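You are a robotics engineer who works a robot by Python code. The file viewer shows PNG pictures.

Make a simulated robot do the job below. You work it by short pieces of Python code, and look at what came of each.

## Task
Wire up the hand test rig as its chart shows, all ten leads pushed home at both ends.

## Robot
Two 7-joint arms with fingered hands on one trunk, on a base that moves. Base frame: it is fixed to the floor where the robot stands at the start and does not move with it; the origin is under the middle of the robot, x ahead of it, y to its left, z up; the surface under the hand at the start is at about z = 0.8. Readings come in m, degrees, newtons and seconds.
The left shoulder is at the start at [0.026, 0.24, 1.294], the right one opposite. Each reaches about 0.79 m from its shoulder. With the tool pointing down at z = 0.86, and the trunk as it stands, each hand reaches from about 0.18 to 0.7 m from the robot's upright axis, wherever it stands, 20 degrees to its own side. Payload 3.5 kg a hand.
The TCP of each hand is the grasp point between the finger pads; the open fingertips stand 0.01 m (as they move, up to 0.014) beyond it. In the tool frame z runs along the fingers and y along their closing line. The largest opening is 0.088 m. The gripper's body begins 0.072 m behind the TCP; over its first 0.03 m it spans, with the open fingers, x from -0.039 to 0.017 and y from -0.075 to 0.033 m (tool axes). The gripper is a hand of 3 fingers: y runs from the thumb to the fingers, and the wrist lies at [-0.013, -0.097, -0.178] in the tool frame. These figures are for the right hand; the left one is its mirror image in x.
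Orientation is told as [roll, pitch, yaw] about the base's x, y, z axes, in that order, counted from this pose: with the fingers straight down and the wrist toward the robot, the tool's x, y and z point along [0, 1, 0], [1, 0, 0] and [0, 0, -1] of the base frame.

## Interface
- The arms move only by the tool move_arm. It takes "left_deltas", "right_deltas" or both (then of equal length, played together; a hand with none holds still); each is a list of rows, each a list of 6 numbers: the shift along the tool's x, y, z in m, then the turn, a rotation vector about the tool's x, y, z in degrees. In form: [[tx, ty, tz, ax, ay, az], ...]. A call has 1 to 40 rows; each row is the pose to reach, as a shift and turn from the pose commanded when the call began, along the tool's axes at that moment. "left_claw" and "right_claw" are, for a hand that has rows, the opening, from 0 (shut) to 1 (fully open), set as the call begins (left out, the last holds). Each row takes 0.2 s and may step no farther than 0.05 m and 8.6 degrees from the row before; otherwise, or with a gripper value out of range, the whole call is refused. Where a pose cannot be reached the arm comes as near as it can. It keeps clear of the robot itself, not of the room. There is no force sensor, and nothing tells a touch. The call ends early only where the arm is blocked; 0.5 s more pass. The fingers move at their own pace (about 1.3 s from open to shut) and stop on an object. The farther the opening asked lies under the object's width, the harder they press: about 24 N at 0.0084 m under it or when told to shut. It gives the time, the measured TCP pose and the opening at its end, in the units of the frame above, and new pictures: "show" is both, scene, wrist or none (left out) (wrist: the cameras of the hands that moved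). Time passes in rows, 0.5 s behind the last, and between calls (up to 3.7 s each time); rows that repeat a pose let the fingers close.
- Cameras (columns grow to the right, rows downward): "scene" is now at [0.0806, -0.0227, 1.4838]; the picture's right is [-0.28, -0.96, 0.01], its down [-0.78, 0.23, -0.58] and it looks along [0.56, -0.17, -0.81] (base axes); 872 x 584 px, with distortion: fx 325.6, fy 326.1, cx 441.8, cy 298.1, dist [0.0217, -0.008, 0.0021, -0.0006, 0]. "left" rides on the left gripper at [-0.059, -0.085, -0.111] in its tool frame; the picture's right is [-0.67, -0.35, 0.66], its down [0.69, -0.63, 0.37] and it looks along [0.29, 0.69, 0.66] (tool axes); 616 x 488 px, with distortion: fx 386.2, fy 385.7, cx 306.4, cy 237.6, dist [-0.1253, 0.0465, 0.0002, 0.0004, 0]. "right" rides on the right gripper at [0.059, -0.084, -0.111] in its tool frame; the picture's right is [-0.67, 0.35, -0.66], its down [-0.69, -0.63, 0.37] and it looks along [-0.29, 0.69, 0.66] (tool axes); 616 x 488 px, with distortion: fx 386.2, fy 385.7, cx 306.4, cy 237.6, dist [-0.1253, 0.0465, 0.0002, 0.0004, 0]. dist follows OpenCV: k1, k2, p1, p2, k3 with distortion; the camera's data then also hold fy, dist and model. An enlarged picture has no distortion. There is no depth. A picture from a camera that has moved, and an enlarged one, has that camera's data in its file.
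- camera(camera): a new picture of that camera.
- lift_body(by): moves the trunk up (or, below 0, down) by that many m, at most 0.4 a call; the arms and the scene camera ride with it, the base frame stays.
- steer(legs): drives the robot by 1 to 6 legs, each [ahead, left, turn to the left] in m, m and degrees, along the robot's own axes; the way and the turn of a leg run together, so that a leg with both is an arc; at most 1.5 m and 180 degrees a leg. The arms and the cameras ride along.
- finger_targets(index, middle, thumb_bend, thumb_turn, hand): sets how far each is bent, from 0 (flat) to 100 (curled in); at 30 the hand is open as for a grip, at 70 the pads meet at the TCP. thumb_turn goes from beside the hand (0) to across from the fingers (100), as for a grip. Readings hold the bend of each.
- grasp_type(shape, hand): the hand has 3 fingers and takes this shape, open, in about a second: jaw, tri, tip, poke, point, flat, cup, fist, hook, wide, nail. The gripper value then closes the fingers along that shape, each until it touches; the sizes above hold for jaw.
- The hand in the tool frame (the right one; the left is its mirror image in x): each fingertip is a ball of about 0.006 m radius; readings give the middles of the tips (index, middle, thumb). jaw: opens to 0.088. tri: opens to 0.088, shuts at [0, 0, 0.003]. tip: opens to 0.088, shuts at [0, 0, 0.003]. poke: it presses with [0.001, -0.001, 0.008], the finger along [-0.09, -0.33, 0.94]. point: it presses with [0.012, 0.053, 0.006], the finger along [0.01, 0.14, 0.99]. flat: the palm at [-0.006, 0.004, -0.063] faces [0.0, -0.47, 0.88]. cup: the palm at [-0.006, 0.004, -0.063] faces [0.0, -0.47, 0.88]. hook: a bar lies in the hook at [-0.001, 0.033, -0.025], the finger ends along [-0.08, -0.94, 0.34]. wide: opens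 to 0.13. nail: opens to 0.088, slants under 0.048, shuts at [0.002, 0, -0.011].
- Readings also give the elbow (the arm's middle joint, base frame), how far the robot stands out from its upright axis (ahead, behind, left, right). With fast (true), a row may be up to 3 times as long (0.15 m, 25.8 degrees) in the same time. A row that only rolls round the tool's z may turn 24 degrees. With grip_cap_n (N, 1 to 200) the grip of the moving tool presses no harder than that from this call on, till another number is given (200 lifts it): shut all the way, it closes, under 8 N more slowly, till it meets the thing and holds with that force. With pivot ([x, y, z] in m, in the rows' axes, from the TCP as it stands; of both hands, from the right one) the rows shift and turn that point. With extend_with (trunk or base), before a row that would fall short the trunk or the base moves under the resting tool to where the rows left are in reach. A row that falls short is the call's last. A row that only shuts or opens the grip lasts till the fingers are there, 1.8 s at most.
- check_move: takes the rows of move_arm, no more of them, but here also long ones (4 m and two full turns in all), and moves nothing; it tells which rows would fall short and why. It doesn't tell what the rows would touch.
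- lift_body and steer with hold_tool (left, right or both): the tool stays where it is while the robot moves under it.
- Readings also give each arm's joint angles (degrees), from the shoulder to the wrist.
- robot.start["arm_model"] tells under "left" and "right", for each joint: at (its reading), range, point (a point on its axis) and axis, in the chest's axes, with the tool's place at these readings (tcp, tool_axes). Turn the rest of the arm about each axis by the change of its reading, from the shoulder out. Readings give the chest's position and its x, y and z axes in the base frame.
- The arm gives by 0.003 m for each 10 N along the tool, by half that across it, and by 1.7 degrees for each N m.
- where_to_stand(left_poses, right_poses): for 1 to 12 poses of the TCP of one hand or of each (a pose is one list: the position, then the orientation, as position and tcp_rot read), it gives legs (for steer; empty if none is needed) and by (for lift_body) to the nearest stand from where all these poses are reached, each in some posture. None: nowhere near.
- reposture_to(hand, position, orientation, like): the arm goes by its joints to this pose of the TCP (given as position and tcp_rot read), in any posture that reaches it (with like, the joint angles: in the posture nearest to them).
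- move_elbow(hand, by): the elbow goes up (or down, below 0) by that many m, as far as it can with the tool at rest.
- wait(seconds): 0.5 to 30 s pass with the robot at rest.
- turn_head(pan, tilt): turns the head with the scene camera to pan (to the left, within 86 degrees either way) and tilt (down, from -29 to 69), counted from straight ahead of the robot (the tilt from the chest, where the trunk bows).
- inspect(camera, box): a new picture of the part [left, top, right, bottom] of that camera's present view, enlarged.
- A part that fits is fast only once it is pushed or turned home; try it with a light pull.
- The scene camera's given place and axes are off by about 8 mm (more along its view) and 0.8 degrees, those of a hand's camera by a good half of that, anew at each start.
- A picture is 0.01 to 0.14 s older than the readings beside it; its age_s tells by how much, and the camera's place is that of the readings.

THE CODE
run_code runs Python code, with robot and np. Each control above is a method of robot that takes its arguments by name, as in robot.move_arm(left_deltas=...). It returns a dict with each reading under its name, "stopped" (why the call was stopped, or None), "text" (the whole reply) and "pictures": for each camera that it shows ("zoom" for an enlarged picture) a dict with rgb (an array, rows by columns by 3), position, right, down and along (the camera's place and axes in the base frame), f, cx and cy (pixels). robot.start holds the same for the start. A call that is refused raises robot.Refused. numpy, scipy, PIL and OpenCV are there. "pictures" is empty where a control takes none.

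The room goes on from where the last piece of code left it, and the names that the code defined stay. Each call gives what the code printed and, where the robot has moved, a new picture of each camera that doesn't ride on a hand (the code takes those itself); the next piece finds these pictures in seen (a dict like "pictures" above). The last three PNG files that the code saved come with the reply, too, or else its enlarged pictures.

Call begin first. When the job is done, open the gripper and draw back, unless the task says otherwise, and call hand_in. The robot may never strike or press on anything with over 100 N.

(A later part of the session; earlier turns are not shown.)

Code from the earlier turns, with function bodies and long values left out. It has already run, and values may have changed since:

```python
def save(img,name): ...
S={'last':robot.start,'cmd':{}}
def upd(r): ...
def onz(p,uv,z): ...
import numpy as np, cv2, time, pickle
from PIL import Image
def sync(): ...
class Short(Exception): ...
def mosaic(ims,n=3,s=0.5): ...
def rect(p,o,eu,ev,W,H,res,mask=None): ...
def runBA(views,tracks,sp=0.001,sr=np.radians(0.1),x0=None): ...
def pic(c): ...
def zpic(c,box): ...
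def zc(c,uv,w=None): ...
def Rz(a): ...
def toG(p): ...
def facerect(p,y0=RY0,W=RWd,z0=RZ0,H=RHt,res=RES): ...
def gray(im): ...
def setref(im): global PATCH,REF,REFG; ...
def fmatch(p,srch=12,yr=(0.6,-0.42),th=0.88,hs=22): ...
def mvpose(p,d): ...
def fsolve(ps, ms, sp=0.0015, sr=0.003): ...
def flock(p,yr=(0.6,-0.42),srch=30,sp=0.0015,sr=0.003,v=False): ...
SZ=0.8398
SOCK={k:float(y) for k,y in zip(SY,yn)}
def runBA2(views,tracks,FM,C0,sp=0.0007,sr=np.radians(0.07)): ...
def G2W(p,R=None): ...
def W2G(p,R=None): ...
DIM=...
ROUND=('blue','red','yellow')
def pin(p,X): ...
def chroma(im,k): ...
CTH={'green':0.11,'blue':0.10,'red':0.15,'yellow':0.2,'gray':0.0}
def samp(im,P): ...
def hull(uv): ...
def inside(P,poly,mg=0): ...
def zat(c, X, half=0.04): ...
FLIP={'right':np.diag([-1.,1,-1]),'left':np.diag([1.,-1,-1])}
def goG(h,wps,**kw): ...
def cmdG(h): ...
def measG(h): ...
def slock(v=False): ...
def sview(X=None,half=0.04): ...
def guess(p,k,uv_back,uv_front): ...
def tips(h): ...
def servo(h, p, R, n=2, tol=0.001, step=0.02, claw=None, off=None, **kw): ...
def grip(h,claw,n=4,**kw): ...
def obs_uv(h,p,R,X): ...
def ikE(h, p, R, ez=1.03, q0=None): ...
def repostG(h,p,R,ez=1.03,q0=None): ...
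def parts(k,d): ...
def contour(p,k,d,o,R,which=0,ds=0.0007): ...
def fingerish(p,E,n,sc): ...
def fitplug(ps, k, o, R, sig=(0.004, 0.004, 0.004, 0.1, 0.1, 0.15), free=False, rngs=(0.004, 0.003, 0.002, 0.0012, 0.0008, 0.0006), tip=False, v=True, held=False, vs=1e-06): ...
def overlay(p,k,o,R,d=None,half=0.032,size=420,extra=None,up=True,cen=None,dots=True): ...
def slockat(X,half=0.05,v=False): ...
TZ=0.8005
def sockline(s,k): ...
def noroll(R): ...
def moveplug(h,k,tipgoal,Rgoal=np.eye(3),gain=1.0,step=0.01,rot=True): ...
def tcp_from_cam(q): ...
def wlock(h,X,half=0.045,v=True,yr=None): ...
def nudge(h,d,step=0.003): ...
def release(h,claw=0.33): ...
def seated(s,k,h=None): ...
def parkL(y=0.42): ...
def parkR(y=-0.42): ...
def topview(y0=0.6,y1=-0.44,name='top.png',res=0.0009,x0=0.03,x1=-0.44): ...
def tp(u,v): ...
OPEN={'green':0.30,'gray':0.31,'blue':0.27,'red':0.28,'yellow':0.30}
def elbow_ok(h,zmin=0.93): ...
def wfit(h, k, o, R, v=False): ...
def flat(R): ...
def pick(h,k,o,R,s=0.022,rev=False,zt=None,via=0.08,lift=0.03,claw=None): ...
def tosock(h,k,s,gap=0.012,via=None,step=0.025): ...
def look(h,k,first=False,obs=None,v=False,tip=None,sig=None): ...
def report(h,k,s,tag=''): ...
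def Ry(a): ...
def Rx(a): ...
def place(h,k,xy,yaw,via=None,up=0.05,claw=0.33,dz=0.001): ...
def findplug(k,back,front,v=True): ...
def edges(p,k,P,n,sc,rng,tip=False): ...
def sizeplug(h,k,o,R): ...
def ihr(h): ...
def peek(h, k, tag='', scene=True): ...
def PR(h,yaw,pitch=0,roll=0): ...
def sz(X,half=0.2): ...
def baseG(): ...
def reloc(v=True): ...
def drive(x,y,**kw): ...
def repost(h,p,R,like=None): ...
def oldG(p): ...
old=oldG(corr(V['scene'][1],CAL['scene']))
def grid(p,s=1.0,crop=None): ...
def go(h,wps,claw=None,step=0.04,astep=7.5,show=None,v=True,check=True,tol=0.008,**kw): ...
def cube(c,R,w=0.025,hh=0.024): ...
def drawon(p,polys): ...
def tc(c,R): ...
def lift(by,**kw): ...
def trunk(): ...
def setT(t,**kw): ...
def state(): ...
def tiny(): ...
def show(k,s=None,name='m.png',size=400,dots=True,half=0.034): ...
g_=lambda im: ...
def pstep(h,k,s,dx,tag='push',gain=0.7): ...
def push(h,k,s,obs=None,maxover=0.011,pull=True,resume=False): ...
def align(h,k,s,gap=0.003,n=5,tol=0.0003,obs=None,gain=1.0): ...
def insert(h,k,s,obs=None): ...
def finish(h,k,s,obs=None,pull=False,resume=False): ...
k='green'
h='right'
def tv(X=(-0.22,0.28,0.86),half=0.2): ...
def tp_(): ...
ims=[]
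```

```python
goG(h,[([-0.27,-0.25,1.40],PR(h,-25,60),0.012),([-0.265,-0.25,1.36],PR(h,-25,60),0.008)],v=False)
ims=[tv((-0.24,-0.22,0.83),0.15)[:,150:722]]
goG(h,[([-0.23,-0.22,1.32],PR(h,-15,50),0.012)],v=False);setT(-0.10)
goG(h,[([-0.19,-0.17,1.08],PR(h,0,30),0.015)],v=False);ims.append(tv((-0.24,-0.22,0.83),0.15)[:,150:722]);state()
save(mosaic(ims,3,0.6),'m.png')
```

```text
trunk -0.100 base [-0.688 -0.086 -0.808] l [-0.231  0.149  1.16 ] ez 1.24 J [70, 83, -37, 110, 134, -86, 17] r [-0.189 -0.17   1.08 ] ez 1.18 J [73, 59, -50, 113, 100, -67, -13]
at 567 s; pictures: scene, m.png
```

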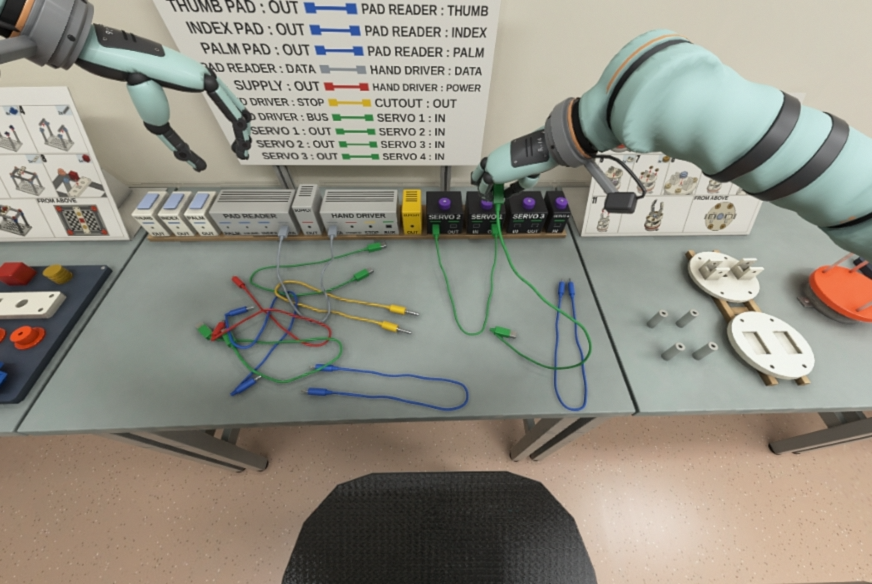

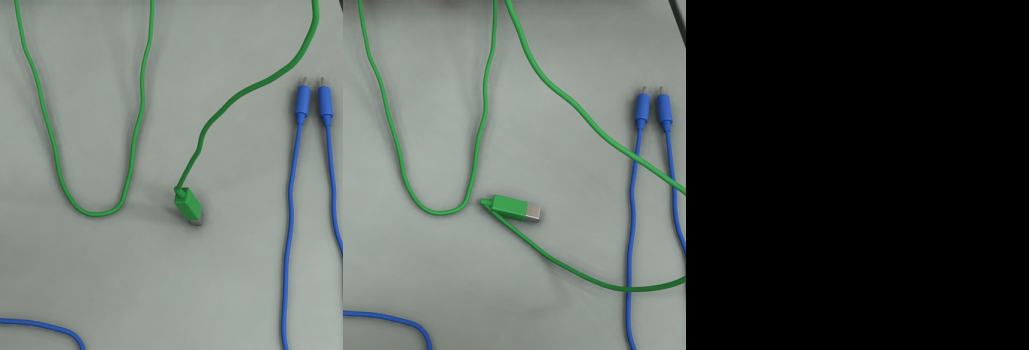

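```python
s='S2O'
goG(h,[([-0.17,-0.10,1.08],PR(h,10,25),0.02)],v=False);setT(-0.25)
goG(h,[([-0.16,-0.12,0.89],PR(h,5,10),0.015)],v=False);drive(-0.655,-0.086);reloc(False);slock();peek(h,k,'low')
tosock(h,k,s,step=0.015);look(h,k,first=True);report(h,k,s);print(ihr(h));show(k,s,size=300)
```

```text
base [-0.656 -0.082 -0.908]
low ih [-16.7  -1.7  -1. ] [ -3.9 -16.1  -1.1] n [96, 113] med 0.24 w 0.0114 [  4.5   9.5   2.5  -9.3  10.6   3.3  -0.1 -13.9   1.5]
 | tip -12.5 -0.3 0.6 | gap 24.55 | rpy -0.3 -0.3 -0.1 | ih -16.6 -2.0 -1.4 | n 94 138 lk 27 med 0.24
[ -4.  -16.4  -1.1]
at 577 s; pictures: scene, m.png
```

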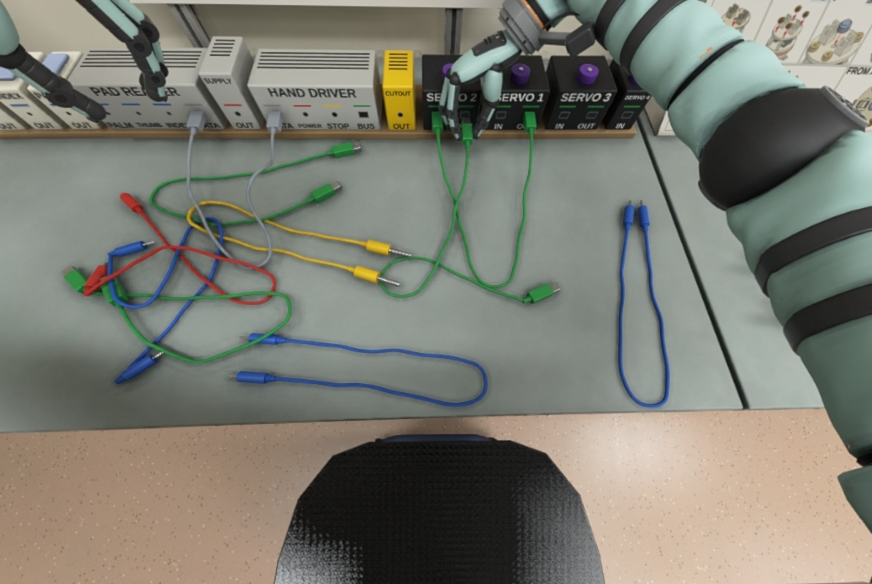

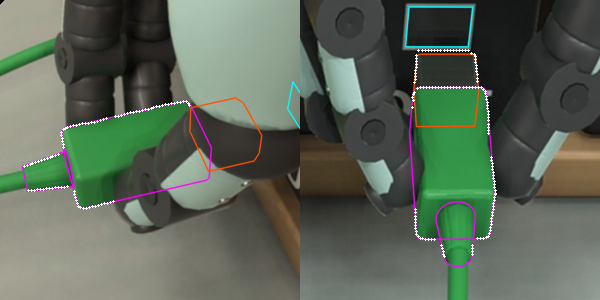

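```python
def regrip(h,k,xy,yaw,**kw):
    pc,Rc=cmdG(h);oi,Ri=S['ih'];R=Rz(yaw)
    place(h,k,xy,yaw,via=[(pc+[-0.02,0,0.003],Rc,0.015)] if pc[0]>-0.08 else None,up=0.03,claw=OPEN[k],dz=0.0005)
    sg=-1 if h=='right' else 1
    goG(h,[(np.r_[xy,0.92]+[-0.04,sg*0.07,0],PR(h,yaw))],v=False)
    o,R=findplug(k,np.r_[xy,0]-R[:,0]*0.03,np.r_[xy,0]);pick(h,k,o,R,**kw)
regrip(h,k,[-0.06,-0.16],-12,s=0.020,tilt=5,via=0.09)
tosock(h,k,s,step=0.015);look(h,k,first=True);report(h,k,s);finish(h,k,s)
```

```text
fit green n [138] o [-0.06   -0.1578  0.8062] rpy [  0.    0.8 -11.7] sd [0.14 0.09 0.12] med 0.07  
pick n 103 wrist-scene [ 0.6 -0.   0. ] move [  2.    1.5 -15.7]
pick n 99 wrist-scene [1.4 0.3 0.2] move [-0.3  0.4 -4.9]
grip z 0.8093 w 0.0122 0.0111 [[4.8, 12.1, 3.2], [-8.6, 11.0, 3.9], [-0.3, -12.6, 1.7]]
 | tip -11.9 -2.0 -0.8 | gap 23.88 | rpy -1.7 -1.0 -3.0 | ih -20.5 -1.1 4.7 | n 77 136 lk 39 med 0.24
al- | tip -6.7 -0.9 -0.2 | gap 18.68 | rpy -0.5 -0.4 -0.6 | ih -20.7 -1.3 4.5 | n 77 126 lk 34 med 0.18
al0 | tip -3.6 0.4 0.3 | gap 15.58 | rpy -0.3 -1.5 0.1 | ih -20.6 -1.3 4.2 | n 78 137 lk 35 med 0.24
start g10.5 ov1.5 ih19.6 p-2 y-1 | tight g10.1 ov1.1 ih19.7 p-2 y-2 |  g9.0 ov2.2 ih19.5 p-1 y-1 |  g6.8 ov2.2 ih19.8 p-1 y0 |  g4.9 ov4.1 ih18.7 p1 y1 |  g4.4 ov5.8 ih17.5 p0 y-1 |  g1.5 ov5.1 ih18.0 p-1 y-1 |  g0.4 ov6.2 ih17.2 p-1 y-0 | home? g0.2 ov7.8 ih15.9 p-1 y-0
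HOME | tip 11.8 -0.1 0.5 | gap 0.21 | rpy 0.2 -0.5 -0.3 | ih -15.9 -0.9 3.6 | n 86 96 lk 38 med 0.16
OK [  5.9  11.1   2.9  -8.7  11.6   2.6   1.5 -11.6   1.9]
seated S2O gap -0.13 dy dz [-0.07  0.1 ] rpy [ 1.2 -0.5  0.1] [143]
at 605 s; pictures: scene, m.png
```

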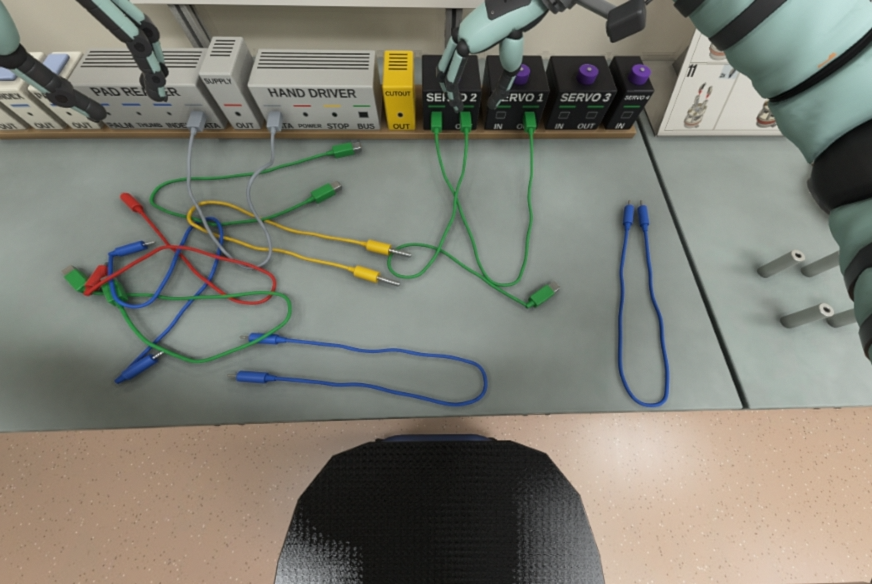

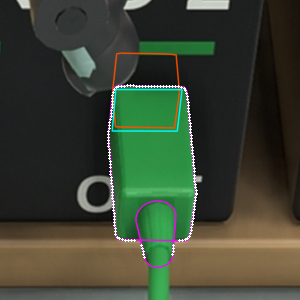

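```python
src=r'''
def findplug(k,back,front,v=True,lim=None):
    a,b=np.array(back,float),np.array(front,float);dv=(b-a)[:2];c=np.r_[(a+b)[:2]/2,TZ+DIM[k][2]/2]
    slock();p=sview(c,0.055);res=0.0004;im=rect(p,c+[0.05,0.05,0],[0,-1,0],[-1,0,0],250,250,res)[0]
    m=(chroma(cv2.GaussianBlur(im,(0,0),1),k)[1]>CTH[k]).astype(np.uint8)
    m=cv2.morphologyEx(m,cv2.MORPH_OPEN,cv2.getStructuringElement(cv2.MORPH_ELLIPSE,(23,23)));n,lab,st,cen=cv2.connectedComponentsWithStats(m)
    cand=[i for i in range(1,n) if st[i,4]>700]
    yaw0=np.degrees(np.arctan2(dv[1],dv[0]));hyp=[(c,yaw0)]
    if cand:
        i=min(cand,key=lambda i:np.linalg.norm(cen[i]-125));vv,uu=np.nonzero(lab==i);P=np.c_[c[0]+0.05-vv*res,c[1]+0.05-uu*res]
        e=np.linalg.eigh(np.cov(P.T))[1][:,1];e*=np.sign(e@dv);c2=np.r_[P.mean(0),c[2]];hyp+=[(c2,yaw0),(c2,np.degrees(np.arctan2(e[1],e[0])))]
    p=sview(hyp[-1][0]);best={}
    for roll in((0,) if k in ROUND else(0,90)):
        for c,y in hyp:
            R=Rz(y)@Rx(roll);c=np.r_[c[:2],TZ+DIM[k][1 if roll else 2]/2];sig=(.005,1e-4,.005,.01,.2,.03) if roll else(.005,.005,1e-4,.01,.03,.2)
            o,R,d=fitplug([p],k,c+R[:,0]*0.015,R,sig=sig,rngs=(.006,.004,.003,.002,.0012,.0008,.0006),v=False)
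            sc=S['fitq']['n'][0]/(0.15+S['fitq']['med'])
            if roll not in best or sc>best[roll][0]: best[roll]=(sc,o,R,sig)
    roll=max(best,key=lambda r:best[r][0]);sc,o,R,sig=best[roll]
    o,R,d=fitplug([p],k,o,R,sig=sig,rngs=(.0012,.0008,.0006),v=False);S['plug']=(o,R);S['ps']=[p];S['roll']=roll
    if v: print('find',k,np.round(o,4),'yaw %.0f'%np.degrees(np.arctan2(R[1,0],R[0,0])),'pitch %.1f'%np.degrees(np.arcsin(R[2,0])),'ON SIDE' if roll else '',{r:int(b[0]) for r,b in best.items()},S['fitq']['n'],'med %.2f'%S['fitq']['med'])
    if S['fitq']['n'][0]<60 or S['fitq']['med']>(lim or(0.62 if k=='gray' else 0.45)): show(k);raise Short('poor plug fit')
    return o,R
def px(k,u1,u2):
    f=sview();return findplug(k,onz(f,u1,0.806),onz(f,u2,0.806))
'''
open('/workdir/h19.py','w').write(src);exec(src)
slock();o,R=px(k,(533,299),(551,288));show(k,size=300)
```

```text
find green [-0.2731 -0.2244  0.8062] yaw -57 pitch 0.9  {0: 562, 90: 333} [143] med 0.10
at 605 s; pictures: m.png
```

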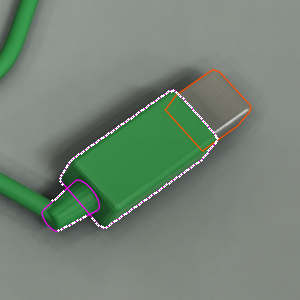

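```python
s='S3I'
goG(h,[([-0.2,-0.25,0.97],PR(h,-45))],v=False);setT(-0.17);drive(-0.668,-0.082);drive(-0.668,-0.2);reloc(False)
o,R=findplug(k,o-R[:,0]*0.03,o);pick(h,k,o,R,s=0.020,tilt=5)
goG(h,[([-0.22,-0.26,0.98],PR(h,-25,10),0.025),([-0.16,-0.275,0.99],PR(h,0,10),0.025)],v=False);setT(-0.255)
tosock(h,k,s,step=0.02);look(h,k,first=True);report(h,k,s);finish(h,k,s)
```

```text
base [-0.668 -0.085 -0.982]
base [-0.665 -0.201 -0.982]
find green [-0.2733 -0.2237  0.8062] yaw -56 pitch -1.4  {0: 591, 90: 122} [140] med 0.09
pick n 101 wrist-scene [ 2.  -0.2  0.2] move [  1.1  -1.3 -16.1]
pick n 93 wrist-scene [ 1.5 -0.2 -0.6] move [-0.9 -0.7 -3.7]
grip z 0.8091 w 0.0131 0.0121 [[4.3, 12.4, 3.0], [-9.6, 11.1, 2.6], [-0.3, -12.5, 2.3]]
 | tip -12.7 -4.2 -2.2 | gap 24.60 | rpy -0.9 -0.5 -8.0 | ih -19.6 -3.0 4.6 | n 79 136 lk 51 med 0.27
al- | tip -7.0 0.5 -0.9 | gap 19.04 | rpy -0.5 0.3 -0.0 | ih -19.5 -3.1 4.6 | n 79 123 lk 59 med 0.19
al0 | tip -2.8 -0.2 0.1 | gap 14.84 | rpy -0.7 0.0 -0.1 | ih -19.5 -3.0 4.7 | n 79 133 lk 58 med 0.18
start g10.4 ov1.4 ih19.1 p1 y-0 | tight g10.1 ov1.1 ih19.1 p0 y-1 |  g8.8 ov2.0 ih18.6 p-1 y-0 |  g7.3 ov2.7 ih18.9 p-2 y0 |  g5.1 ov4.8 ih17.6 p-1 y-1 |  g4.5 ov6.4 ih16.7 p-0 y-2 |  g2.2 ov6.3 ih16.4 p-1 y-1 |  g0.4 ov6.7 ih16.3 p-0 y0 | home? g0.2 ov8.2 ih15.4 p-0 y-0 | home? g0.3 ov10.1 ih12.7 p-0 y0
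HOME | tip 11.7 0.2 0.5 | gap 0.25 | rpy -1.2 -0.3 0.2 | ih -12.7 -1.5 3.6 | n 93 96 lk 53 med 0.13
OK [  6.6  10.8   2.5  -8.9  11.2   3.1   2.4 -10.8   1.9]
seated S3I gap -0.16 dy dz [0.01 0.07] rpy [-0.6 -0.6  0.2] [145]
at 642 s; pictures: scene, m.png
```

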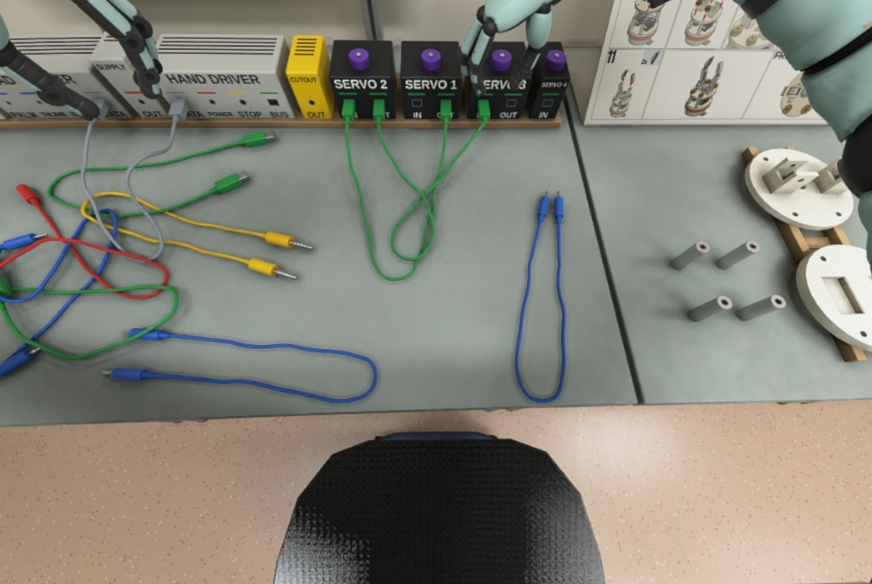

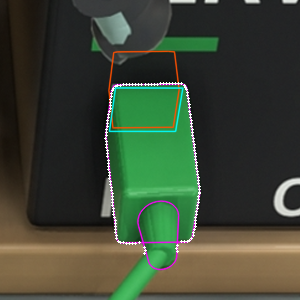

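```python
src=r'''
def repush(h,k,s):
    X=np.array([-0.0003,SOCK[s],SZ]);Rt=PR(h,0,5);g=X+[-0.020,0,0.002]
    goG(h,[(g+[-0.03,0,0.07],Rt),(g+[-0.004,0,0.025],Rt,0.02)],claw=OPEN[k],v=False)
    for dz in(0.01,0.0):
        pt,_=wlock(h,X,v=False)['tcp'];nudge(h,g+[0,0,dz]-pt,0.006)
    pt,Rtm=wlock(h,X,v=False)['tcp']
    if np.linalg.norm(g-pt)>0.001: nudge(h,g-pt);pt,Rtm=wlock(h,X,v=False)['tcp']
    S['ih']=(Rtm.T@(X-pt),Rtm.T);grip(h,(DIM[k][1]-0.007)/0.089,n=6);look(h,k,tip=());log=['%.2f'%(-S['plug'][0][0]*1000)]
    for dx in(0.003,0.002,0.002):
        nudge(h,[dx,0,0]);look(h,k,tip=());log.append('%.2f ih%.1f'%(-S['plug'][0][0]*1000,abs(S['ih'][0][0])*1000))
    print(s,log);nudge(h,[-0.003,0,0]);release(h,OPEN[k]+0.03)
'''
open('/workdir/h28.py','w').write(src);exec(src)
goG(h,[([-0.14,-0.36,0.96],PR(h,-20))],v=False)
for s_ in('S2I','S2O','S1O','S3I'): seated(s_,'green')
repush(h,'green','S1O');repush(h,'green','S2I')
goG(h,[([-0.14,-0.36,0.96],PR(h,-20))],v=False)
for s_ in('S2I','S2O','S1O','S3I'): seated(s_,'green')
save(sview([-0.02,-0.18,0.84],0.09)['rgb'][120:460],'m.png')
```

```text
seated S2I gap 0.26 dy dz [0.28 0.24] rpy [-0.9 -0.4 -1.5] [151]
seated S2O gap -0.25 dy dz [0.02 0.09] rpy [-0.4 -0.5 -0.1] [149]
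seated S1O gap 0.35 dy dz [0.35 0.05] rpy [ 0.7 -0.3 -2. ] [145]
seated S3I gap -0.18 dy dz [0.04 0.07] rpy [-0.6 -0.6  0.3] [145]
S1O ['-1.04', '0.54 ih19.0', '0.25 ih16.7', '0.31 ih16.0']
S2I ['0.23', '0.32 ih17.6', '0.21 ih16.2', '0.41 ih14.9']
seated S2I gap 0.24 dy dz [0.36 0.24] rpy [-1.3 -0.1 -1.8] [151]
seated S2O gap -0.25 dy dz [0.02 0.09] rpy [-0.5 -0.5 -0.1] [149]
seated S1O gap -0.42 dy dz [-0.12  0.06] rpy [-0.1 -0.1 -0. ] [145]
seated S3I gap -0.19 dy dz [0.04 0.06] rpy [-0.7 -0.6  0.2] [145]
at 675 s; pictures: scene, m.png
```

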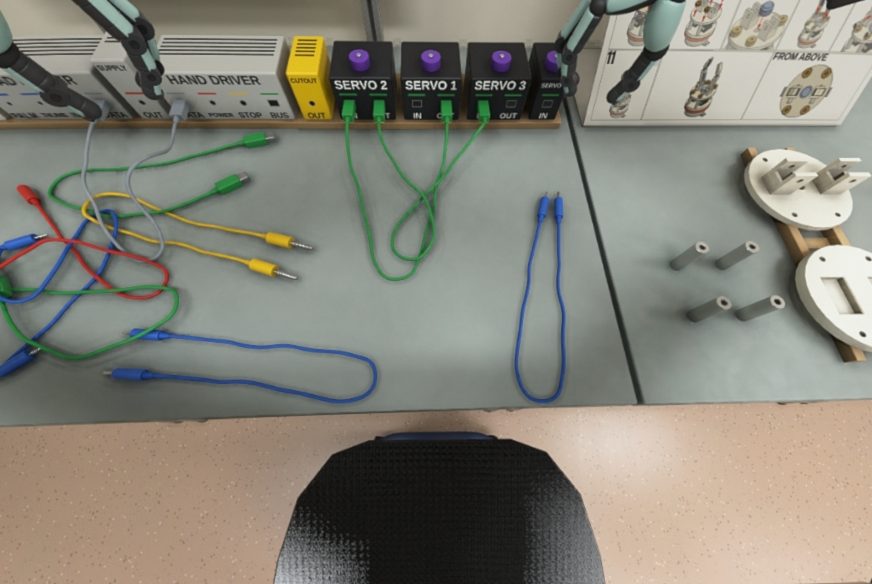

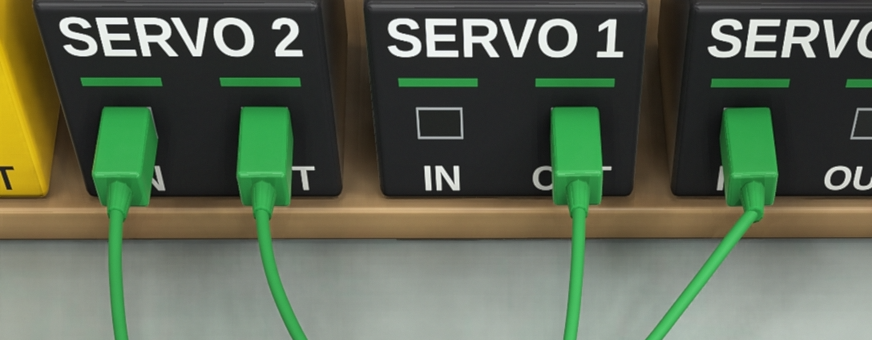

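```python
goG(h,[([-0.1,-0.45,1.0],PR(h,-20))],v=False)
topview(-0.27,-0.43,res=0.0004,x0=-0.11,x1=-0.27);
```

```text
at 676 s; pictures: scene, top.png
```

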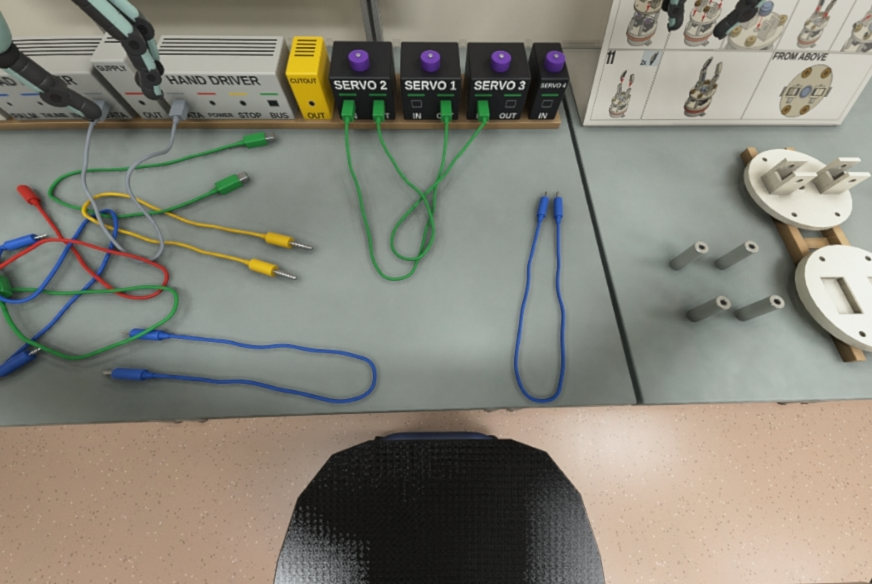

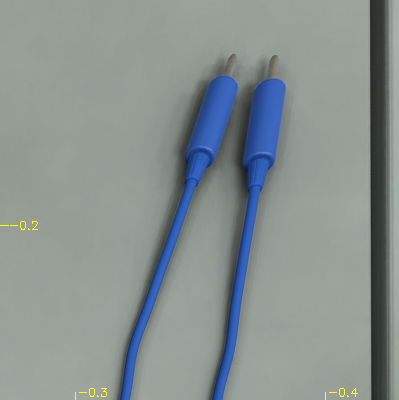

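```python
k='blue';Rt=PR(h,-10)
goG(h,[([-0.18,-0.33,0.9],Rt)],claw=0.5,v=False);grip(h,0.5);th=tips(h)[2];print(th)
P0=np.array([-0.184,-0.3595,0.8075])+[0.001,0,0]-Rt@np.array([0,th[1],0.003])
print(servo(h,P0+[0,0,0.02],Rt));print(servo(h,P0+[0,0,0.0005],Rt,step=0.006))
im=[sview([-0.17,-0.35,0.806],0.05)['rgb']]
nudge(h,[0.012,0.012,0],0.004);nudge(h,[0.012,0.028,0],0.005);nudge(h,[0,-0.004,0.05],0.015)
goG(h,[([-0.1,-0.45,1.0],PR(h,-20))],v=False);slock();im.append(sview([-0.17,-0.35,0.806],0.05)['rgb']);save(mosaic(im,2,0.5),'m.png')
```

```text
[-0.0003 -0.0288  0.0017]
[ 2.1 -0.5 -0.1]
[-1.7 -1.4  1.2]
at 689 s; pictures: scene, m.png
```

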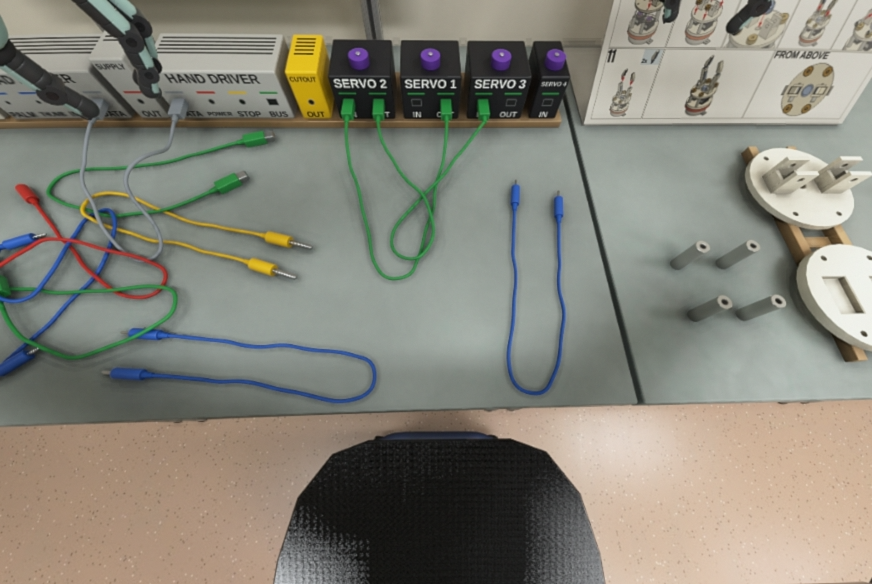

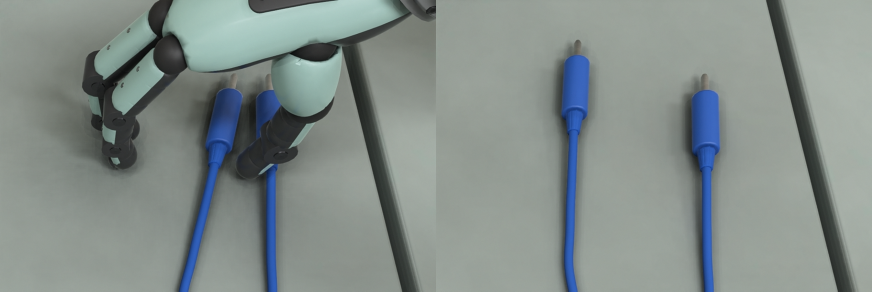

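```python
o,R=px(k,(560,217),(559,198))
goG(h,[(o-R[:,0]*0.02+[0,0,0.075],flat(R)@FLIP[h])],claw=0.27,v=False)
_=sizeplug(h,k,o,R);im0=np.array(Image.open('m.png'))
pick(h,k,o,R,s=0.018,tilt=0,lift=0.02,press=0.003,via=0.06);slock();peek(h,k,'up');upd(robot.wait(seconds=4));peek(h,k,'wait')
save(mosaic([im0[:,:420],im0[:,420:]]+[overlay(p,k,*S['plug']) for p in S['ps']],4,0.7),'m.png')
```

```text
find blue [-0.1454 -0.3776  0.8063] yaw -7 pitch 2.6  {0: 222} [132] med 0.44
wlock right 68 [-1.7  2.6  0.3 -2.3  1.  -5.1] res 0.06 tcp shift [-1.4  1.9  0.1]
fit blue n [155, 173] o [-0.1462 -0.3772  0.8066] rpy [ 0.   0.2 -8.7] sd [0.61 0.44 0.71] med 0.09 dims [30.37 11.8  11.8  14.71  1.54  1.54  3.9   2.7  10.  ] voff [ 0.4 -0.1 -0.1 -0.3]
pick n 89 wrist-scene [ 1.2 -0.3  0.4] move [ -2.6  -2.8 -12.8]
pick n 95 wrist-scene [0.5 1.3 0.3] move [ 1.6  1.7 -7.3]
grip z 0.8084 w 0.009 0.0086 [[5.2, 8.6, 3.7], [-8.9, 8.7, 3.0], [0.3, -11.6, 2.0]]
up ih [-18.5  -2.3   2.7] [ 0.  -1.1 -4.1] n [66, 84] med 0.27 w 0.0086 [  5.2   8.6   3.7  -8.9   8.7   3.    0.3 -11.6   2. ]
wait ih [-18.9  -2.9   2.7] [ 0.  -2.6 -3.6] n [67, 86] med 0.25 w 0.0082 [  5.2   8.6   3.7  -8.6   7.7   2.5   0.5 -12.6   2.9]
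at 702 s; pictures: scene, m.png
```

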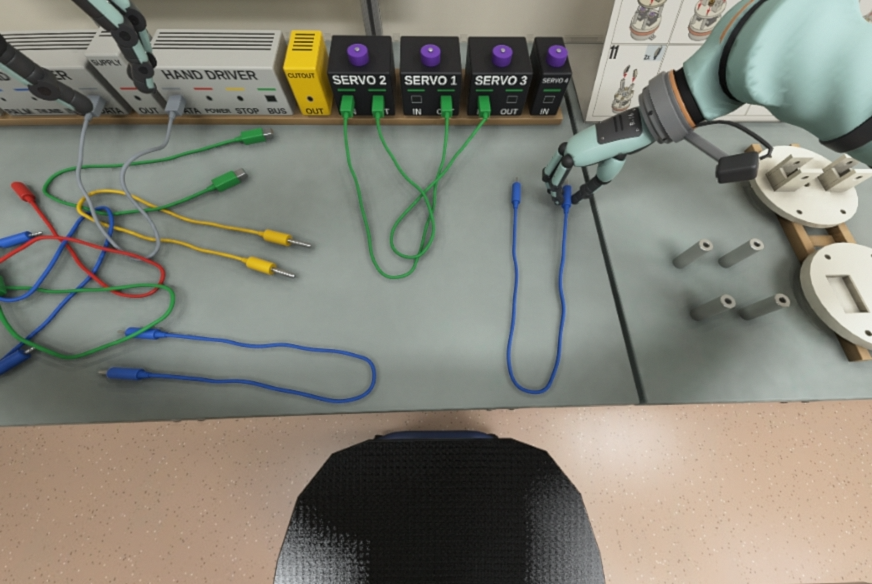

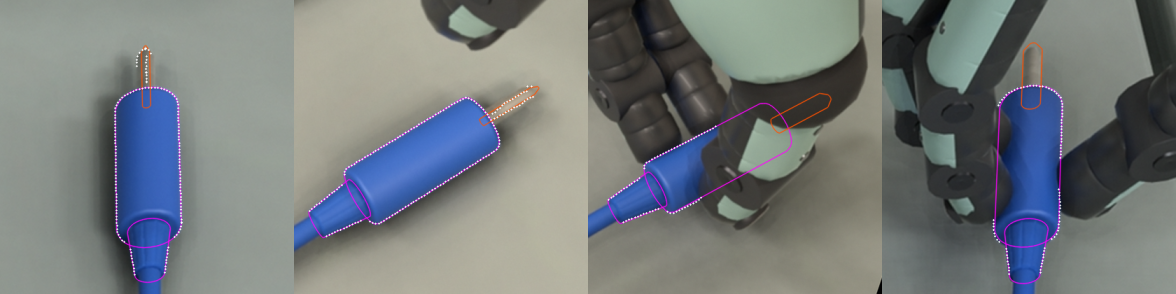

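```python
DIM['blue']=[0.0302,0.01175,0.01175,0.014,0.0035,0.0035]
goG(h,[([-0.17,-0.36,0.93],PR(h,-8,30),0.03)],v=False);lift(0.15)
goG(h,[([-0.18,-0.35,1.16],PR(h,-8,60),0.03)],v=False);setT(0.07)
goG(h,[([-0.19,-0.33,1.42],PR(h,-8,80),0.025),([-0.19,-0.28,1.54],PR(h,-8,80),0.02)],v=False);peek(h,k,'hang',scene=False);state()
drive(-0.685,-0.2);drive(-0.685,0.60);state();peek(h,k,'hang',scene=False)
save(tv((-0.24,0.5,0.88),0.18)[:,100:772],'m.png')
```

```text
hang ih [-18.9  -2.9   2.7] [ 0.  -2.6 -3.6] n [0] med 9.00 w 0.0051 [ 5.6  9.4  4.1 -8.1  9.   2.6 -0.1 -8.7  2.4]
trunk 0.070 base [-0.664 -0.199 -1.01 ] l [-0.206  0.029  1.327] ez 1.40 J [67, 77, -40, 104, 131, -87, 15] r [-0.189 -0.283  1.54 ] ez 1.47 J [92, 61, -44, 120, 73, -75, -1]
base [-0.689 -0.201 -0.91 ]
base [-0.691  0.615  0.79 ]
trunk 0.072 base [-0.691  0.615  0.79 ] l [-0.237  0.856  1.327] ez 1.41 J [66, 77, -40, 104, 131, -87, 15] r [-0.21   0.546  1.54 ] ez 1.47 J [92, 61, -44, 121, 73, -75, -1]
hang ih [-18.9  -2.9   2.7] [ 0.  -2.6 -3.6] n [0] med 9.00 w 0.0051 [ 5.6  9.4  4.1 -8.1  9.   2.6 -0.1 -8.7  2.4]
at 719 s; pictures: scene, m.png
```

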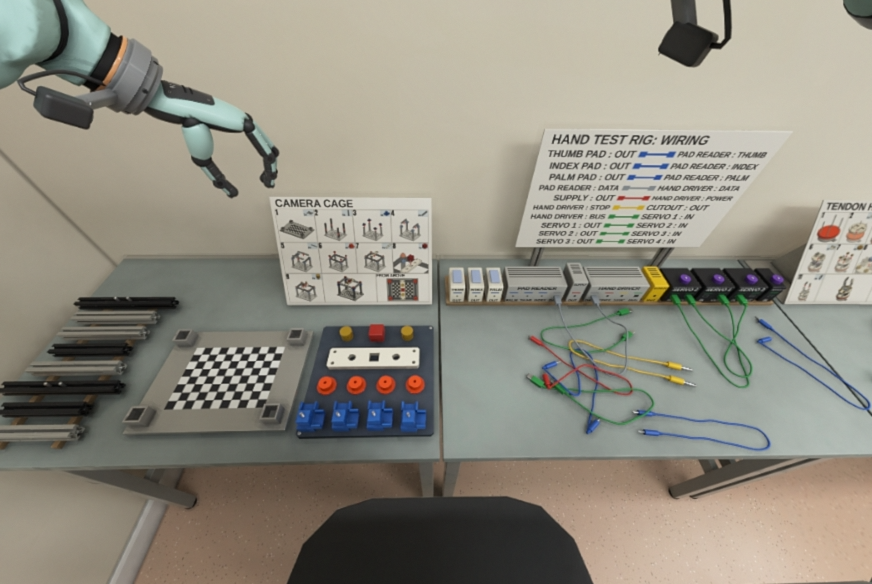

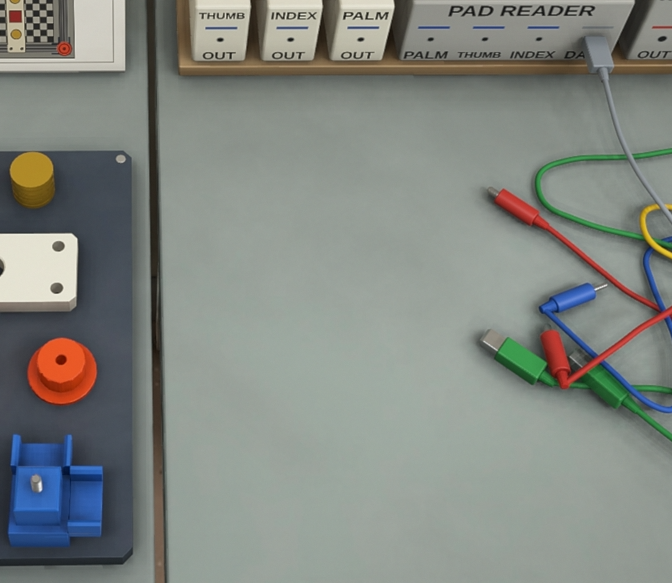

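```python
grip(h,0.3)
goG(h,[([-0.22,0.38,1.35],PR(h,-20,30)),([-0.22,0.33,1.3],PR(h,-30,0))],v=False)
drive(-0.70,0.6);drive(-0.70,-0.25);print(baseG())
b=baseG();r=upd(robot.steer(legs=[[0,0,float(-b[2]-0.9)]]));sync()
setT(-0.2);reloc();state()
goG(h,[([-0.15,-0.62,1.08],PR(h,-30,0))],v=False)
TGnow=S['TG'].copy();now=zat('scene',[-0.25,-0.55,0.81],0.22)
a=rect(old,[-0.05,-0.25,0.81],[0,-1,0],[-1,0,0],600,440,0.0009)[0];b=rect(now,[-0.05,-0.25,0.81],[0,-1,0],[-1,0,0],600,440,0.0009)[0]
save(np.hstack([a,b]),'m.png')
```

```text
base [-0.699  0.598  0.69 ]
base [-0.704 -0.247  0.39 ]
[-0.7039 -0.2465  0.3904]
reloc 331 [5.41 7.49 1.06] res 0.05
reloc 486 [ 0.03  0.03 -0.  ] res 0.05
trunk -0.200 base [-0.71  -0.24  -2.061] l [-0.252 -0.016  1.057] ez 1.14 J [72, 92, -30, 118, 137, -83, 19] r [-0.258 -0.543  1.03 ] ez 1.13 J [60, 96, -26, 111, 143, -82, 0]
at 736 s; pictures: scene, m.png
```

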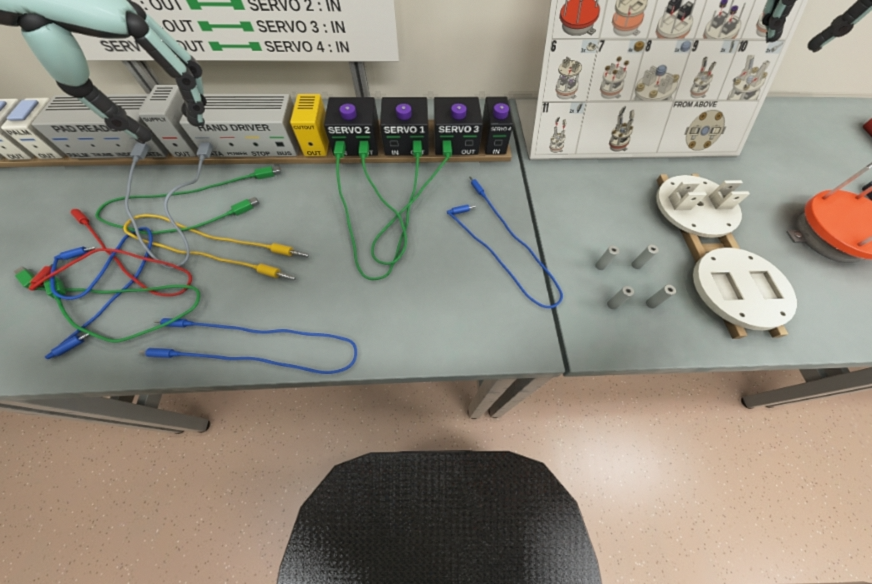

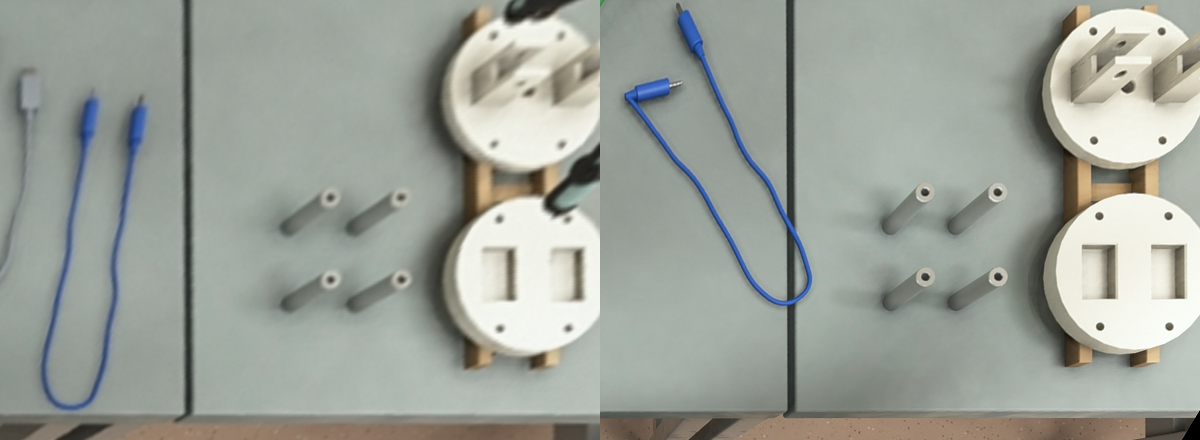

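```python
r=upd(robot.steer(legs=[[0,0,1.5]]));sync();reloc(False)
goG(h,[([-0.2,-0.36,1.0],PR(h,0,0)),([-0.2,-0.26,0.90],PR(h,0,0))],v=False)
r=upd(robot.grasp_type(shape='nail',hand='right'));ims=[]
for c_ in(0.5,0.25,0.12,0.0):
    r=grip(h,c_,n=8);print(c_,r['right_gripper_width'],np.round(tips(h)*1000,1).tolist(),r['right_bend'])
    if c_ in(0.25,0.12): X=measG(h)[0];ims+=[zat('scene',X,0.04)['rgb'][:,150:733],cv2.resize(zat('right',X,0.04)['rgb'],(583,462))]
save(mosaic(ims,4,0.5),'m.png')
```

```text
0.5 0.0429 [[1.7, 28.1, -9.8], [-8.0, -3.1, -39.7], [1.2, -27.6, -10.9]] [57.0, 93.0, 38.0, 100.0]
0.25 0.0223 [[2.1, 16.3, -10.3], [-8.0, -3.1, -39.7], [2.0, -17.5, -11.7]] [71.0, 93.0, 50.0, 100.0]
0.12 0.0115 [[3.2, 12.3, -11.1], [-7.4, -3.1, -38.7], [1.8, -13.0, -11.3]] [73.0, 93.0, 50.0, 100.0]
0.0 0.0 [[4.2, 3.6, -11.1], [-6.5, -2.3, -49.4], [1.8, -3.4, -12.3]] [76.0, 100.0, 56.0, 100.0]
at 752 s; pictures: scene, m.png
```

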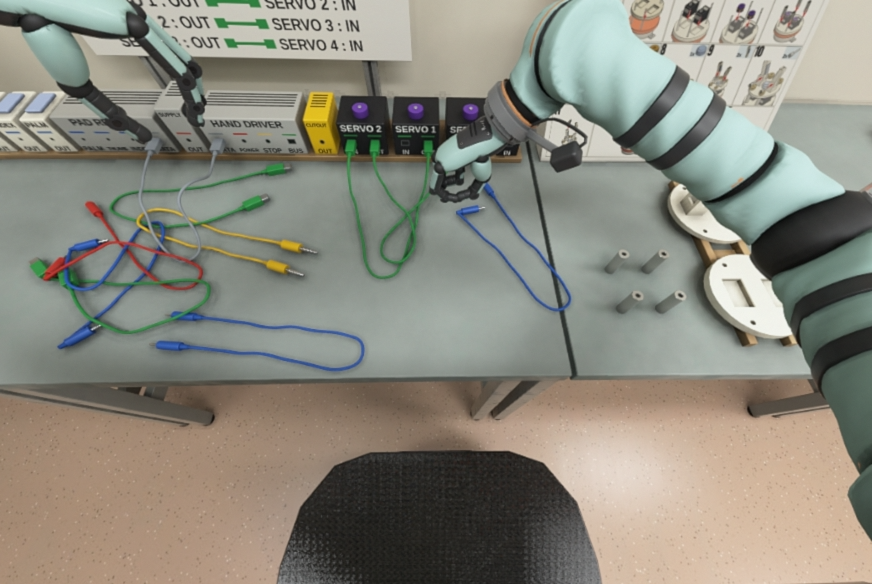

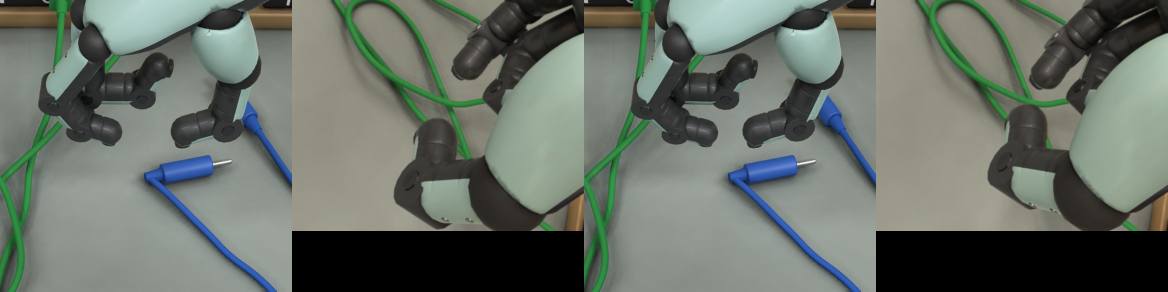

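```python
r=upd(robot.grasp_type(shape='jaw',hand='right'));grip(h,0.27)
goG(h,[([-0.2,-0.42,0.98],PR(h,0,0))],v=False);setT(-0.25)
o,R=findplug(k,[-0.098,-0.338,0],[-0.07,-0.325,0])
pick(h,k,o,R,s=0.018,tilt=0,lift=0.015,press=0.003,under=0.0035);slock()
def pk(tag):
    import io,contextlib
    with contextlib.redirect_stdout(io.StringIO()): peek(h,k)
    oi,Ri=S['ih'];c=oi-Ri[:,0]*abs(oi[0]);print(tag,'t%.0f'%S['last']['time_s'],'x %.1f y %.1f z %.1f'%(oi[0]*1000,c[1]*1000,c[2]*1000),ihr(h)[1:],S['fitq']['n'],tp_())
pk('a')
for i in range(6): upd(robot.wait(seconds=4));pk('w')
show(k,size=300)
```

```text
find blue [-0.0623 -0.3251  0.8063] yaw 25 pitch 0.2  {0: 291} [134] med 0.31
pick n 92 wrist-scene [ 0.8 -0.2 -0.1] move [  0.4   3.3 -14.4]
pick n 94 wrist-scene [1.9 1.1 0.3] move [-0.2 -0.3 -7.4]
grip z 0.8081 w 0.011 0.0103 [[5.4, 10.2, 2.7], [-8.2, 10.1, 2.9], [-0.9, -10.3, 2.2]]
a t768 x -17.7 y 0.0 z 3.0 [-1.3 -1.9] [72, 77] [  5  10   3  -8  10   3  -1 -10   2]
w t772 x -17.8 y 0.3 z 4.6 [-2.2 -1.9] [75, 80] [  5  10   3  -8  10   3   0 -10   2]
w t776 x -18.0 y -0.3 z 5.2 [-2.6 -2.1] [75, 81] [  5  10   3  -9   9   3   0 -11   2]
w t780 x -18.1 y 0.0 z 6.2 [-8.  -4.1] [74, 84] [  5  10   3 -11   9   4   0 -11   2]
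w t784 x -18.1 y -0.1 z 6.1 [-8. -4.] [74, 83] [  5  10   3 -11   9   4   0 -11   2]
w t788 x -18.1 y -0.1 z 6.1 [-8.  -4.1] [73, 83] [  5  10   3 -11   9   4   0 -11   2]
w t792 x -18.1 y -0.1 z 6.1 [-8.  -4.1] [74, 83] [  5  10   3 -11   9   4   0 -11   2]
at 792 s; pictures: scene, m.png
```

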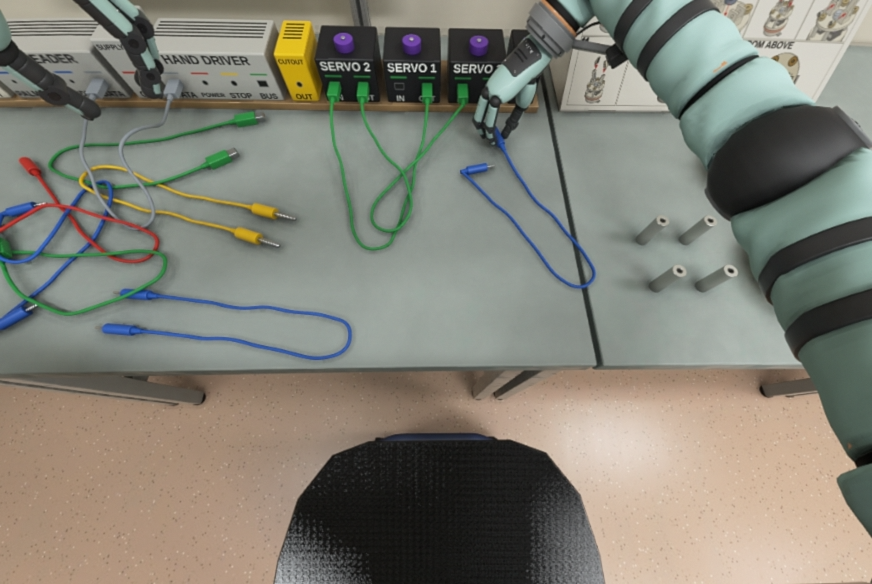

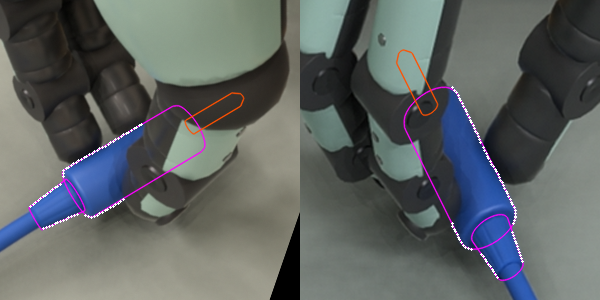

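```python
regrip(h,k,[-0.075,-0.33],15,s=0.018,tilt=0,lift=0.03,press=0.004,under=0.007);slock()
pk('a')
for i in range(7): upd(robot.wait(seconds=2.5));pk('w')
show(k,size=300)
```

```text
find blue [-0.0736 -0.3321  0.8064] yaw 17 pitch 0.4  {0: 432} [131] med 0.15
pick n 84 wrist-scene [ 2.  -0.1  0.3] move [  1.4  -0.5 -15.2]
pick n 97 wrist-scene [ 1.6 -1.7  0.3] move [-0.5  0.5 -6. ]
grip z 0.8094 w 0.0069 0.0077 [[5.4, 7.5, 2.6], [-9.3, 8.0, 2.7], [0.3, -11.8, 3.1]]
a t805 x -16.6 y -1.8 z 3.1 [-0.2 -1.3] [74, 83] [  5   8   3  -9   8   3   0 -12   3]
w t807 x -16.3 y -2.3 z 3.4 [-2.1  0.5] [75, 80] [  6   8   3  -9   8   3   0 -12   3]
w t810 x -16.2 y -2.3 z 3.3 [-2.1  0.2] [75, 85] [  6   8   3  -9   8   3   1 -12   4]
w t812 x -15.9 y -2.4 z 3.4 [-2.4 -1.7] [74, 80] [  6   8   3  -9   8   3   1 -12   4]
w t815 x -16.2 y -2.5 z 3.3 [-0.6 -0.2] [74, 85] [  5   7   3  -9   8   3   1 -12   4]
w t817 x -16.2 y -2.4 z 3.3 [-0.6 -0.2] [74, 83] [  5   7   3  -9   8   3   1 -12   4]
w t820 x -16.2 y -2.5 z 3.3 [-1.4 -0.7] [74, 85] [  5   7   3  -9   8   3   1 -12   4]
w t822 x -16.2 y -2.6 z 3.3 [-1.4 -0.7] [74, 85] [  5   7   3  -9   8   3   1 -12   4]
at 822 s; pictures: scene, m.png
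```

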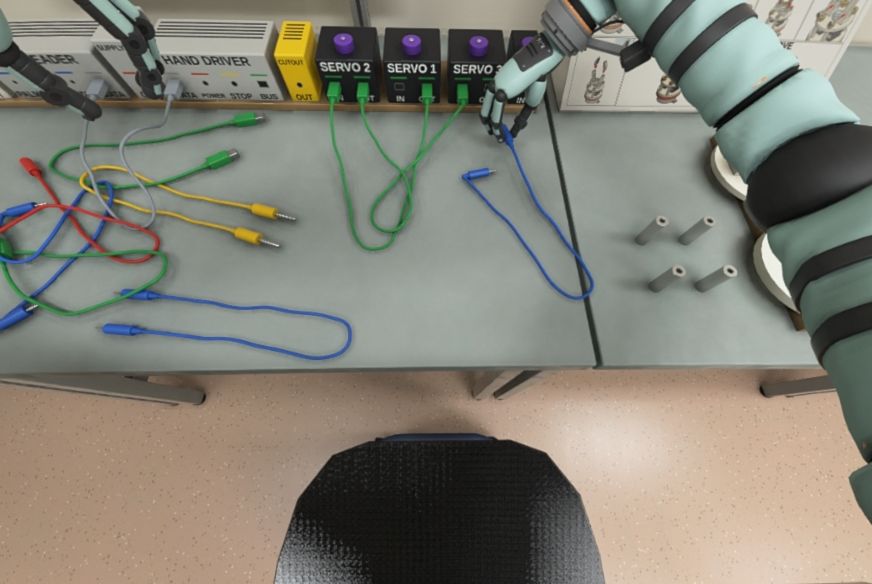

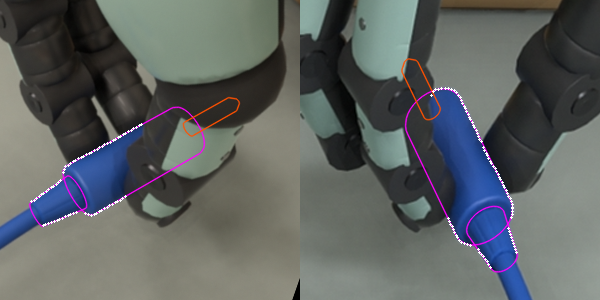

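```python
def pk(tag,lim=2.2,scene=False):
    import io,contextlib
    with contextlib.redirect_stdout(io.StringIO()): peek(h,k,scene=scene)
    oi,Ri=S['ih'];c=oi-Ri[:,0]*abs(oi[0]);a=ihr(h);print(tag,'t%.0f z%.2f'%(S['last']['time_s'],measG(h)[0][2]),'| x %.1f y %.1f z %.1f'%(oi[0]*1000,c[1]*1000,c[2]*1000),a[1:],S['fitq']['n'],tp_())
    if S['fitq']['n'][0]<20: show(k,size=300);raise Short('lost')
    if abs(c[2]*1000-3)>lim+1.5 or abs(a[1])>20: show(k,size=300);raise Short('slipping')
goG(h,[([-0.15,-0.27,0.90],PR(h,15,15),0.03)],v=False);pk('1')
lift(0.1);goG(h,[([-0.2,-0.27,1.04],PR(h,10,35),0.03)],v=False);pk('2')
lift(0.1);goG(h,[([-0.21,-0.27,1.17],PR(h,0,60),0.03)],v=False);pk('3')
setT(0.07);goG(h,[([-0.21,-0.28,1.34],PR(h,-5,75),0.03)],v=False);pk('4')
show(k,size=300)
```

```text
1 t824 z0.90 | x -15.9 y -3.5 z 2.2 [0.4 0.7] [72] [  5   7   3  -9   8   3   1 -12   4]
2 t828 z1.04 | x -15.7 y -3.7 z 2.2 [-0.3  0.4] [73] [  5   7   3  -8   6   2   1 -12   4]
3 t831 z1.17 | x -16.4 y -2.7 z 3.6 [-3.3 -1.4] [69] [  5   7   3  -8   6   2   1 -12   4]
4 t837 z1.34 | x -16.4 y -2.7 z 3.6 [-3.3 -1.4] [0] [  5   8   3 -10   8   3   0  -9   2]
Traceback (most recent call last):
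  File "code112", line 11, in <module>
    setT(0.07);goG(h,[([-0.21,-0.28,1.34],PR(h,-5,75),0.03)],v=False);pk('4')
                                                                      ~~^^^^^
  File "code112", line 6, in pk
    if S['fitq']['n'][0]<20: show(k,size=300);raise Short('lost')
                                              ^^^^^^^^^^^^^^^^^^^
Short: lost
at 837 s; pictures: scene, m.png
```

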